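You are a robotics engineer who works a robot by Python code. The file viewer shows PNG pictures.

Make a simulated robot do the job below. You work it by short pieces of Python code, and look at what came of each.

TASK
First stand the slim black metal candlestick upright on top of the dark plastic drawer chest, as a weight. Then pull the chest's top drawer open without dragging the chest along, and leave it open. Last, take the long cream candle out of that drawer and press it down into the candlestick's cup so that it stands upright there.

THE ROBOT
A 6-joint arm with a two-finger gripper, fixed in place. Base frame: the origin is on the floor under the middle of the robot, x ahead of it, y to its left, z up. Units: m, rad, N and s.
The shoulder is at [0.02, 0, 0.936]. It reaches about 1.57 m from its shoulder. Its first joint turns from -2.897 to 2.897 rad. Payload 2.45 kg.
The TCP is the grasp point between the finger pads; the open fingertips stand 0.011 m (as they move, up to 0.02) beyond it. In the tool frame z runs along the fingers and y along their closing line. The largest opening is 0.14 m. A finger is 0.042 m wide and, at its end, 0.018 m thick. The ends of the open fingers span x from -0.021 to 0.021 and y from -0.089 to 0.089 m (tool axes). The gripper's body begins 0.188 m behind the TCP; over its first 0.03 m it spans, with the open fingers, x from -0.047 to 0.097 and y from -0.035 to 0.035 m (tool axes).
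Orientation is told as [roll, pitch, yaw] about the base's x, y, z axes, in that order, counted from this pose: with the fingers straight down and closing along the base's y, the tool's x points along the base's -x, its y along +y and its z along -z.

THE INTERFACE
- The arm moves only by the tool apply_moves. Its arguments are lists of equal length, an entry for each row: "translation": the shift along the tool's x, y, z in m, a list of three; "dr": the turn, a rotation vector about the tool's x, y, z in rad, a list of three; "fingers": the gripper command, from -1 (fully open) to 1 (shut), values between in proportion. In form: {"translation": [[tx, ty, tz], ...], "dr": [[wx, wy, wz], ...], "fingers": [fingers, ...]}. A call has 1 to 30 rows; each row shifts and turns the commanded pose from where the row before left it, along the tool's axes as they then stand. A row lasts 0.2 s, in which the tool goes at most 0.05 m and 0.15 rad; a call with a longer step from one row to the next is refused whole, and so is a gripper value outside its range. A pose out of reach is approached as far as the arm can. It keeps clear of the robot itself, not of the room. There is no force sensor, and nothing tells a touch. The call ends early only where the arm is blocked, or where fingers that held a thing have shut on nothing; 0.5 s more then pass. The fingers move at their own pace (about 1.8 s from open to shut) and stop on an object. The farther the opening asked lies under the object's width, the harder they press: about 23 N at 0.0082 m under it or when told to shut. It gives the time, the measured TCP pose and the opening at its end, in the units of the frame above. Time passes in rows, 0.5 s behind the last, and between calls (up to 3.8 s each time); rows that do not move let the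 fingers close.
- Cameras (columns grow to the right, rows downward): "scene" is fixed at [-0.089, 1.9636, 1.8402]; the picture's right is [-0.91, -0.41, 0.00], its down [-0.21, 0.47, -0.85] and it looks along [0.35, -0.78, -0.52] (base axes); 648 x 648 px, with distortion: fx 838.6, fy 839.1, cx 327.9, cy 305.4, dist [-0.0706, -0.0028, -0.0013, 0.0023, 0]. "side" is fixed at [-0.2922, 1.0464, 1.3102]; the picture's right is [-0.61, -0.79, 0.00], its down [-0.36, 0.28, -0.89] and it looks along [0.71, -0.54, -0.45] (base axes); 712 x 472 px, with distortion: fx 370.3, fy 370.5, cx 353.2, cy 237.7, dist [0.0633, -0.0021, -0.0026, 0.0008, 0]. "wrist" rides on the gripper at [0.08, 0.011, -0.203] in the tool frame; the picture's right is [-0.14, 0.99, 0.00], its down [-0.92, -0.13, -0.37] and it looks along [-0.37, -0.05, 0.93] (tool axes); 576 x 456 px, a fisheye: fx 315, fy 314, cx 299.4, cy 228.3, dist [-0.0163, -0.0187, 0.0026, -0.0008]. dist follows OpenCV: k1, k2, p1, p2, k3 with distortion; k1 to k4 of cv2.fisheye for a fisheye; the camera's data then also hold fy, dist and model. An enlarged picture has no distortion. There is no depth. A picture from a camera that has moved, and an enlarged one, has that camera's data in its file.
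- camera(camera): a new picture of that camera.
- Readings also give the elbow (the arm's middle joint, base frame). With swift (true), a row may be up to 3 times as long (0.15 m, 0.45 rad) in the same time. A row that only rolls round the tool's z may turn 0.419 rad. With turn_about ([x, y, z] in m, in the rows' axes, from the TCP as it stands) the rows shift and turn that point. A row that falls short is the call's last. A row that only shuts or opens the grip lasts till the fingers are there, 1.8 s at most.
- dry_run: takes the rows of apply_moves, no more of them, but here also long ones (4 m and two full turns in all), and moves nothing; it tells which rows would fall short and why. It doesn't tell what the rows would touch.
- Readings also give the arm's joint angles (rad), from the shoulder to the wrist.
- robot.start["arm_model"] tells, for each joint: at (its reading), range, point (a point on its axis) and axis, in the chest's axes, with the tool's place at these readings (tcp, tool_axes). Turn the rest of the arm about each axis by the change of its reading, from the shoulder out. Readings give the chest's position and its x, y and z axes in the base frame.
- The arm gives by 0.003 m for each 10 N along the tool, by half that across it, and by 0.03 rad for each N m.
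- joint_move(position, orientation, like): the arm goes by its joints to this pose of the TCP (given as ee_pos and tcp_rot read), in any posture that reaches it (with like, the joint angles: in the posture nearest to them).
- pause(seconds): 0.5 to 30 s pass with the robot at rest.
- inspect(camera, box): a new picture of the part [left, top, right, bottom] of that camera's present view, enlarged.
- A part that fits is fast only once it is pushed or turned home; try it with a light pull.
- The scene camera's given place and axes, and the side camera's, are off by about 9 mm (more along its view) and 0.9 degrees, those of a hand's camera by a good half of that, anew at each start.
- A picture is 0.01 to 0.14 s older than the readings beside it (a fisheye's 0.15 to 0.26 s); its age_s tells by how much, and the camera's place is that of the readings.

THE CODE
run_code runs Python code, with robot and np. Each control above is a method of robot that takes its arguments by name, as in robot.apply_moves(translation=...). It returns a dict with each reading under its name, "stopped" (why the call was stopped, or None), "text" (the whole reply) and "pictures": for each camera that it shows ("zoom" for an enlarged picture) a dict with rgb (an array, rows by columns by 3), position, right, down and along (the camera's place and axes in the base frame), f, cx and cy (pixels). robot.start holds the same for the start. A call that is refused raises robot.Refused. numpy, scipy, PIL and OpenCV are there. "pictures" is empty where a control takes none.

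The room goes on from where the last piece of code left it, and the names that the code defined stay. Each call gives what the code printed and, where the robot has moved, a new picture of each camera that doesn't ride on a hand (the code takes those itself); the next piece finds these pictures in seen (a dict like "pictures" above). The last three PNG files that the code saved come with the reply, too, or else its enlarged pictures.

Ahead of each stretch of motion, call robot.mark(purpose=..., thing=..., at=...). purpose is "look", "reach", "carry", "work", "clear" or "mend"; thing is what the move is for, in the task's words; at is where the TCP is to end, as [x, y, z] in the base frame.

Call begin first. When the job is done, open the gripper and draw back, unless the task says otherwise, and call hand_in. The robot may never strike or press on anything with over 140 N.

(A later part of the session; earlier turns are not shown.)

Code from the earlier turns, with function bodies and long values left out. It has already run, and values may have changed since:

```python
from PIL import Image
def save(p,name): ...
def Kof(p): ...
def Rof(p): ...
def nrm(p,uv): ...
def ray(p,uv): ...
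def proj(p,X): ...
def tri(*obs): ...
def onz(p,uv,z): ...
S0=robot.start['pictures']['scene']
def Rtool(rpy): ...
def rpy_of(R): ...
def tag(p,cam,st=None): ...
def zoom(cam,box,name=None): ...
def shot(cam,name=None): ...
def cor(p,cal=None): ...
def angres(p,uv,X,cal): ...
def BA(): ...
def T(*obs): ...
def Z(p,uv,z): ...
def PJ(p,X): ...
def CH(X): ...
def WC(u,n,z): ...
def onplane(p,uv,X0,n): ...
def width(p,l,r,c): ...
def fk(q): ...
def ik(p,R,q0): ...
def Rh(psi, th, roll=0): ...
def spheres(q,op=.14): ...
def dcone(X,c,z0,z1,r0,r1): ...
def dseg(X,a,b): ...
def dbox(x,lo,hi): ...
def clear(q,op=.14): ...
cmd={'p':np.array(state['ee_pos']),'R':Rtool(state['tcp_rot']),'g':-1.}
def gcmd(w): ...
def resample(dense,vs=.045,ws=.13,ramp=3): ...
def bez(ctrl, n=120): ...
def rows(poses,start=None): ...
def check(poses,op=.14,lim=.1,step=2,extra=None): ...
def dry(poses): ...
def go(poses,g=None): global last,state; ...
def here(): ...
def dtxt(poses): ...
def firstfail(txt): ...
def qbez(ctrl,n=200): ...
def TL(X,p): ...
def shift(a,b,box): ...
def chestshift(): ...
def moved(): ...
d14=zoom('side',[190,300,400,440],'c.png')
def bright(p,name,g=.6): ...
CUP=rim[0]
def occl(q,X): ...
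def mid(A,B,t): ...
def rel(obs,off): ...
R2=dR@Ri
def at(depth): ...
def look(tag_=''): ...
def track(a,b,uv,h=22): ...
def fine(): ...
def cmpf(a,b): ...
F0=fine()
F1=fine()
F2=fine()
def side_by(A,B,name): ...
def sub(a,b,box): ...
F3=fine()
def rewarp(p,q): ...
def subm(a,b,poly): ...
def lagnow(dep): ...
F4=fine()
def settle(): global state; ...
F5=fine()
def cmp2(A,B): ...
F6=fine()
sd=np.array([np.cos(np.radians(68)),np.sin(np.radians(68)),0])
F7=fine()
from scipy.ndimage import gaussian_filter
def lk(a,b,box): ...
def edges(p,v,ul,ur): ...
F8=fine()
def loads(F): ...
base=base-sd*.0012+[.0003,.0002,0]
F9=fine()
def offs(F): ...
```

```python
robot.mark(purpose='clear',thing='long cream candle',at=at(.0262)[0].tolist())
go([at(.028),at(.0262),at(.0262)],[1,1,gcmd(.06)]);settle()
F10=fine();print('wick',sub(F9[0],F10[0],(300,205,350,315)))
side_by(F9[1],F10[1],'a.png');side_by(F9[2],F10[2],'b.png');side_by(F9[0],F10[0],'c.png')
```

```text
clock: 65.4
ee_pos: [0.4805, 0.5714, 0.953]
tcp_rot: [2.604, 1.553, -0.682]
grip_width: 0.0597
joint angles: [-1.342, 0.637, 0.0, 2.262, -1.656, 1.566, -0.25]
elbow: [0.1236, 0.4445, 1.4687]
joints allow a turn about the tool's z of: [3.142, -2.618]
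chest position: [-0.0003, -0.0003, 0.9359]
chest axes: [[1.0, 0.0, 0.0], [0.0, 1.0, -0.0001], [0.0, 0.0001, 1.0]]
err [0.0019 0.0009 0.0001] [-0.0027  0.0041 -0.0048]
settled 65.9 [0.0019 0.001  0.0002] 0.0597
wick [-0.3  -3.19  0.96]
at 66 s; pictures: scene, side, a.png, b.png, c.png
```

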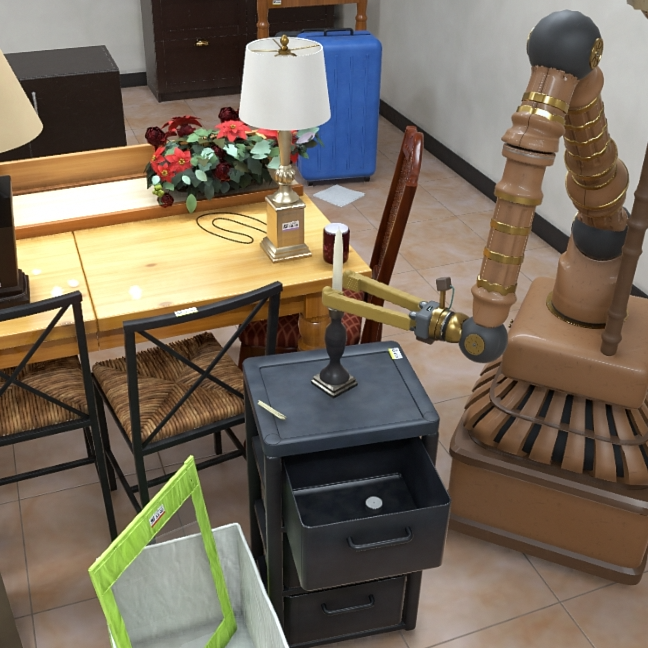

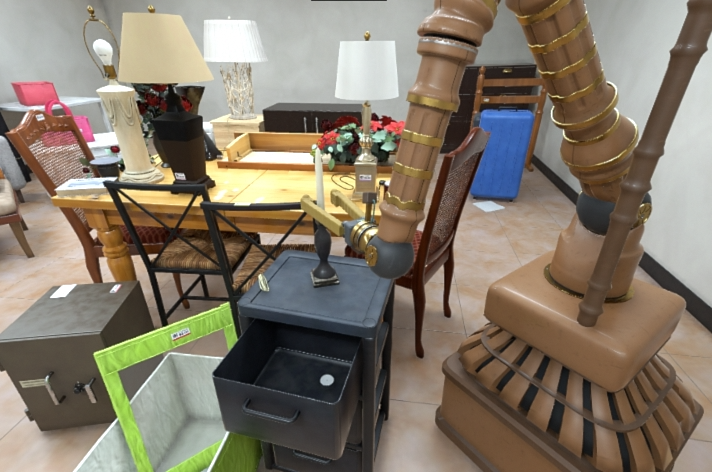

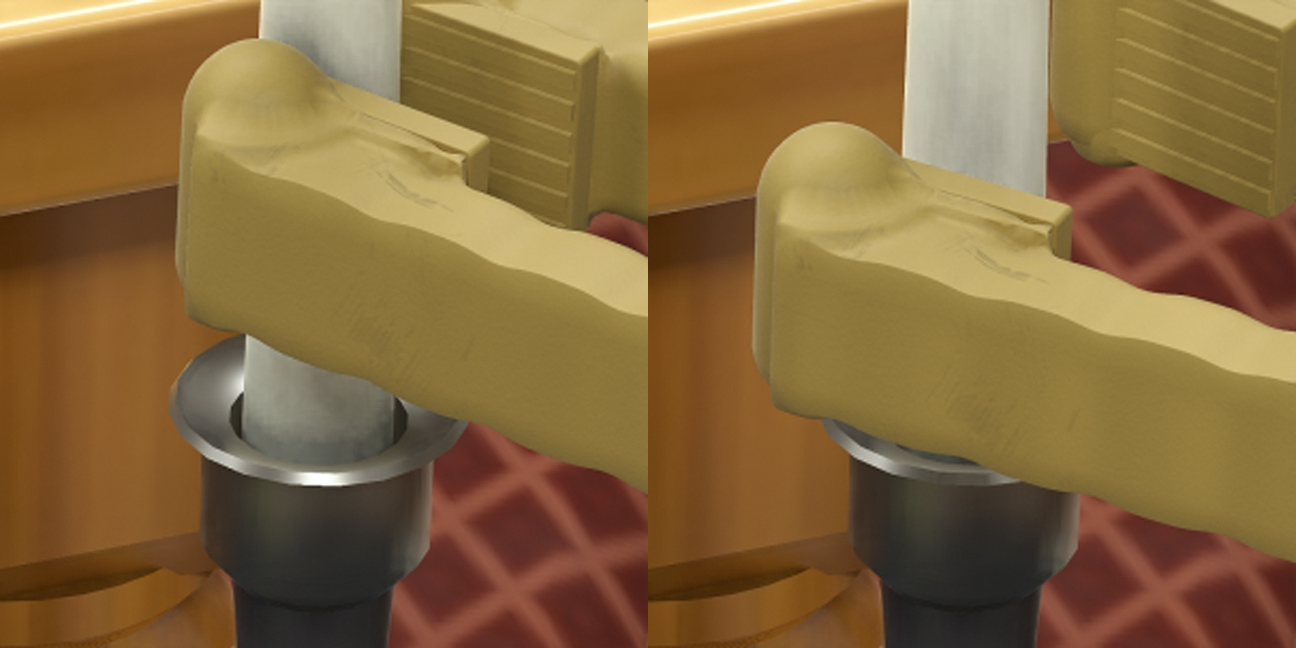

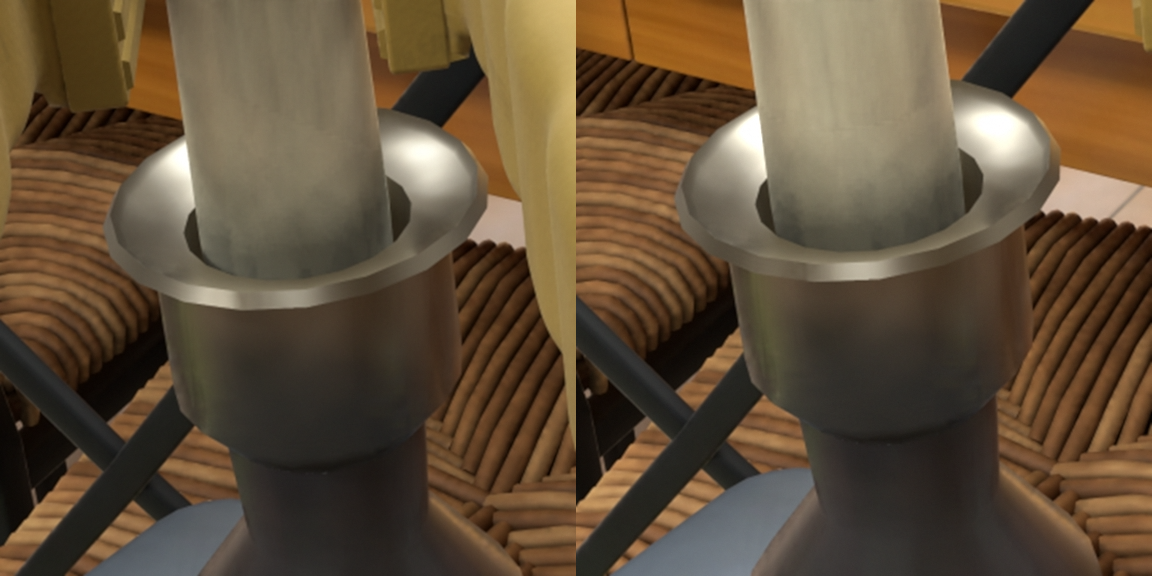

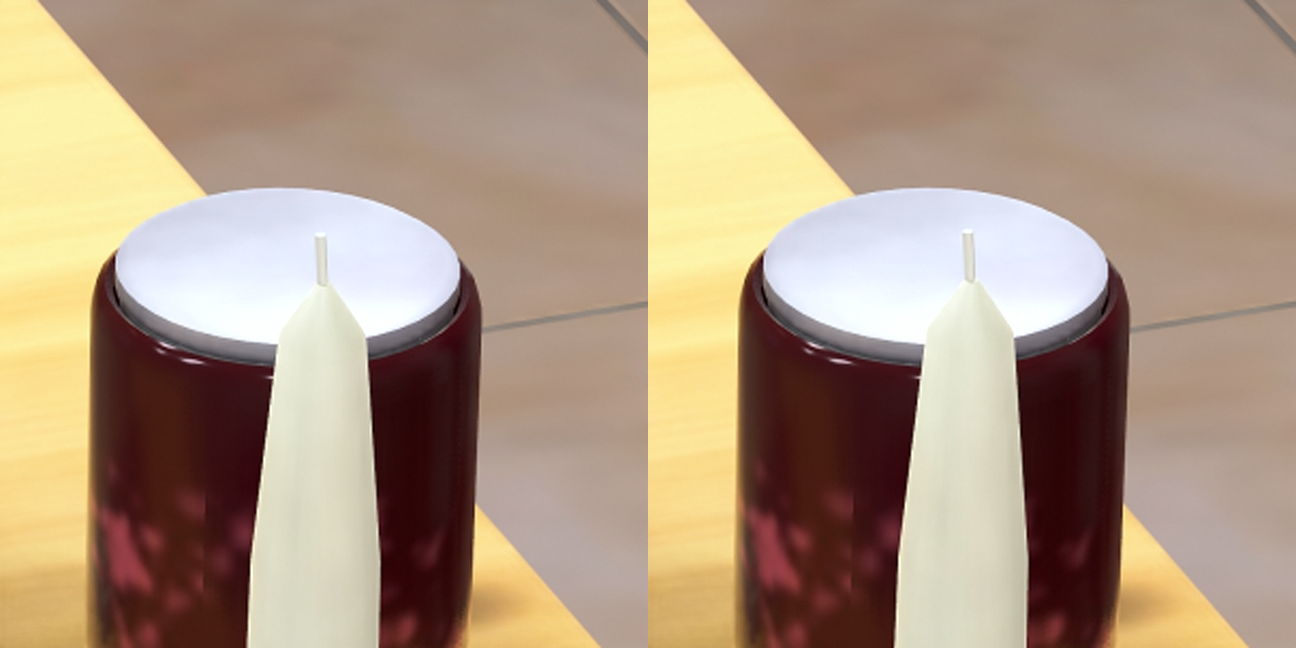

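```python
endp=np.array([.365,.635,.975]);Re=Rh(-32,3,180)
p9=resample(bez([here(),(cmd['p']-.085*R2[:,2],Rh(-13,0,180)),(endp,Re)]),.03,.1,2.5)
check(p9,.07,.06,1);txt=dtxt(p9);assert 'every row' in txt,txt
robot.mark(purpose='clear',thing='long cream candle',at=endp.tolist())
go(p9,-1)
_=chestshift()
e1_=zoom('scene',[200,200,600,600],'a.png');e2_=zoom('side',[170,125,470,325],'b.png');F11=fine();print('wick',sub(F10[0],F11[0],(300,205,350,315)))
Sf=shot('scene');df=np.abs(np.asarray(Sf['rgb']).astype(int)-np.asarray(S0['rgb']).astype(int))
Image.fromarray(np.hstack([np.clip(df*3,0,255),np.asarray(F11[1]['rgb'])]).astype(np.uint8)).save('c.png')
dn=zoom('side',[190,300,400,440]);print('drawer handle shift px',sub(d14,dn,(170,325,380,425)))
```

```text
0 [0.467 0.572 0.953] [-1.36  0.64  2.26 -1.63  1.57 -0.25] dq0.03 e0.000 m0.31 [('stick', 0.026, 'fing')] 
1 [0.445 0.578 0.953] [-1.4   0.64  2.24 -1.56  1.58 -0.27] dq0.07 e0.000 m0.33 [('stick', 0.034, 'fing')] 
2 [0.418 0.588 0.956] [-1.44  0.65  2.18 -1.45  1.61 -0.31] dq0.11 e0.000 m0.38 [('stick', 0.053, 'fing')] 
3 [0.394 0.602 0.961] [-1.47  0.66  2.1  -1.34  1.64 -0.37] dq0.11 e0.000 m0.36 [] 
4 [0.378 0.617 0.967] [-1.48  0.68  2.02 -1.24  1.69 -0.42] dq0.10 e0.000 m0.32 [] 
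5 [0.369 0.629 0.972] [-1.48  0.69  1.95 -1.17  1.73 -0.46] dq0.07 e0.000 m0.27 [] 
6 [0.365 0.635 0.975] [-1.48  0.7   1.91 -1.14  1.75 -0.48] dq0.04 e0.000 m0.25 [] 
clock: 67.8
ee_pos: [0.3659, 0.6341, 0.973]
tcp_rot: [0.018, 1.512, 2.6]
grip_width: 0.14
joint angles: [-1.478, 0.698, 0.0, 1.909, -1.133, 1.752, -0.482]
elbow: [0.0665, 0.484, 1.4422]
joints allow a turn about the tool's z of: [3.491, -2.443]
chest position: [-0.0003, -0.0002, 0.9359]
chest axes: [[1.0, 0.0, 0.0], [0.0, 1.0, -0.0002], [0.0, 0.0002, 1.0]]
err [ 0.0009 -0.0009 -0.002 ] [ 0.0025  0.006  -0.0011]
chest shift px (0.6 mm each) [(np.int64(0), np.int64(0), 0.97), (np.int64(0), np.int64(0), 1.0), (np.int64(0), np.int64(0), 1.0), (np.int64(180), np.int64(179), 0.51)]
wick [-0.01 -0.07  0.99]
drawer handle shift px [ 0.01 -0.01  1.  ]
at 68 s; pictures: scene, side, a.png, b.png, c.png
```

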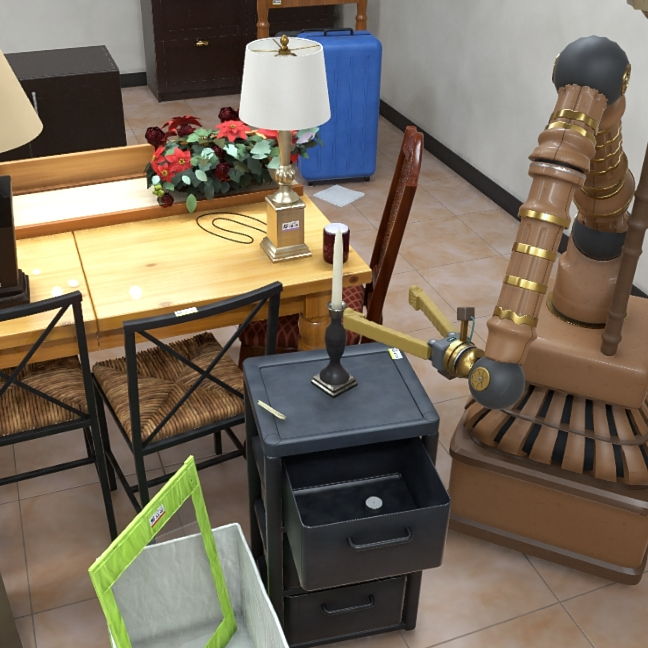

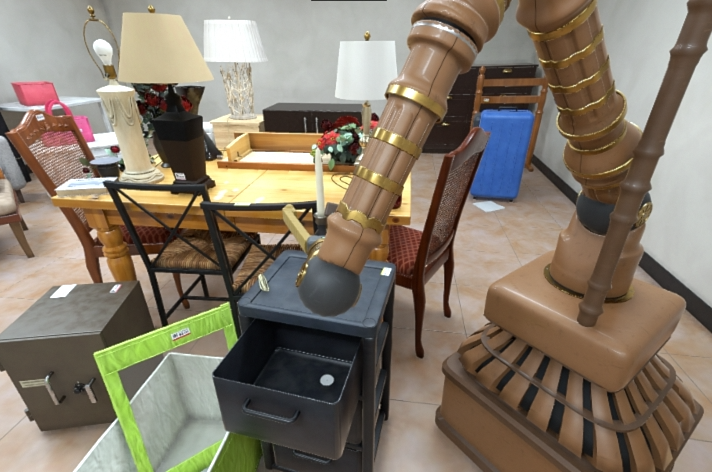

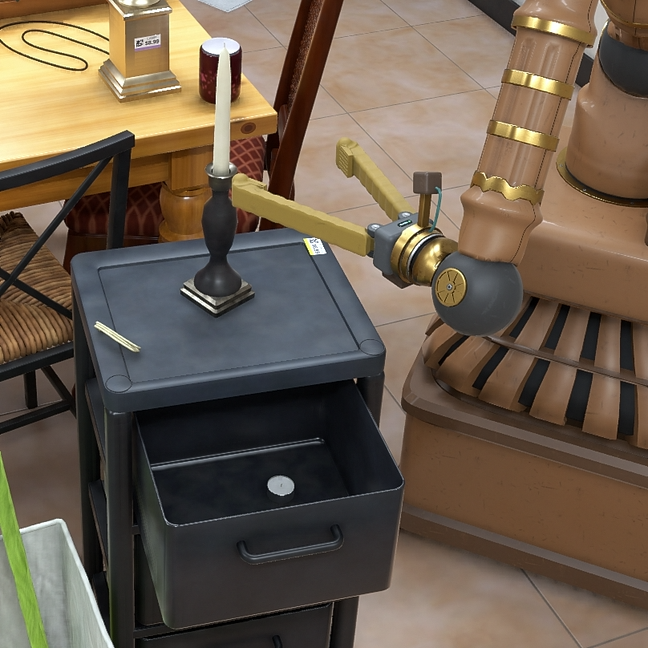

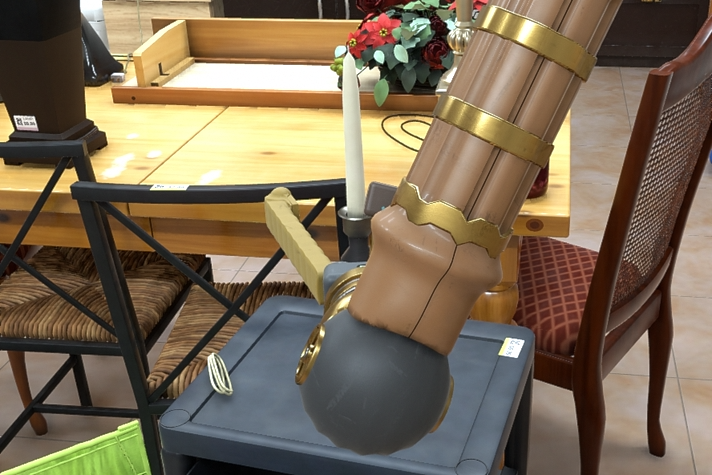

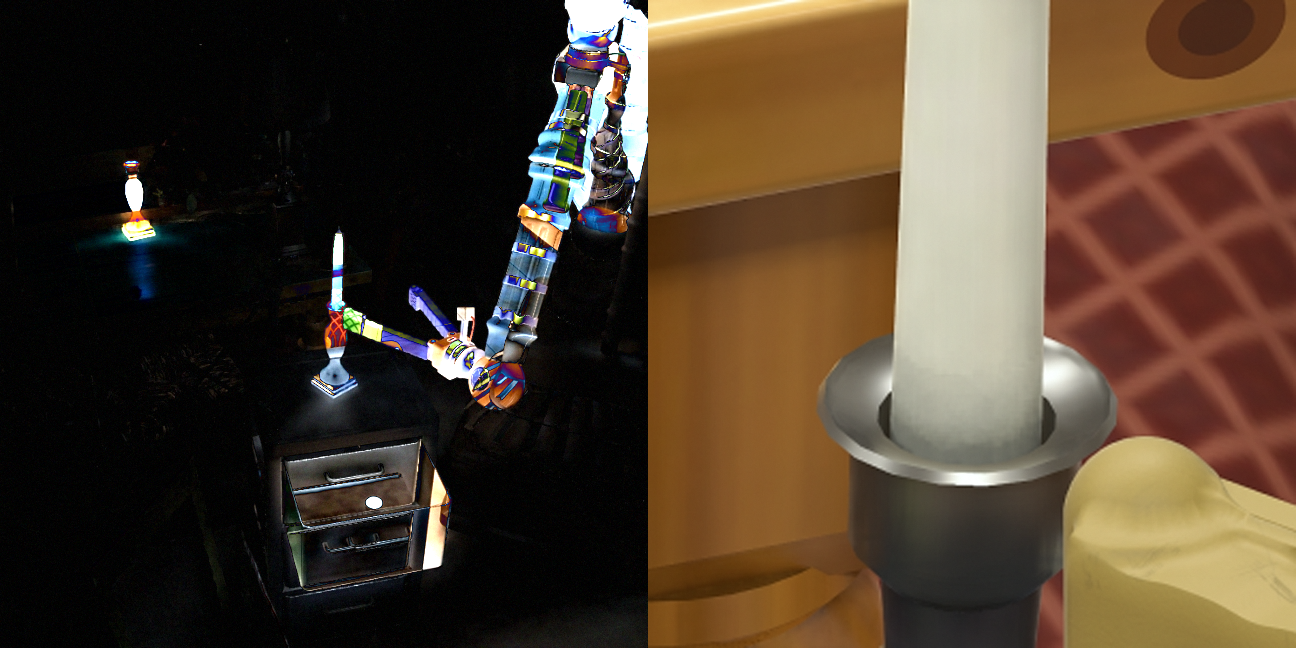

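Request:
hand_in()

```text
Handed in.
```

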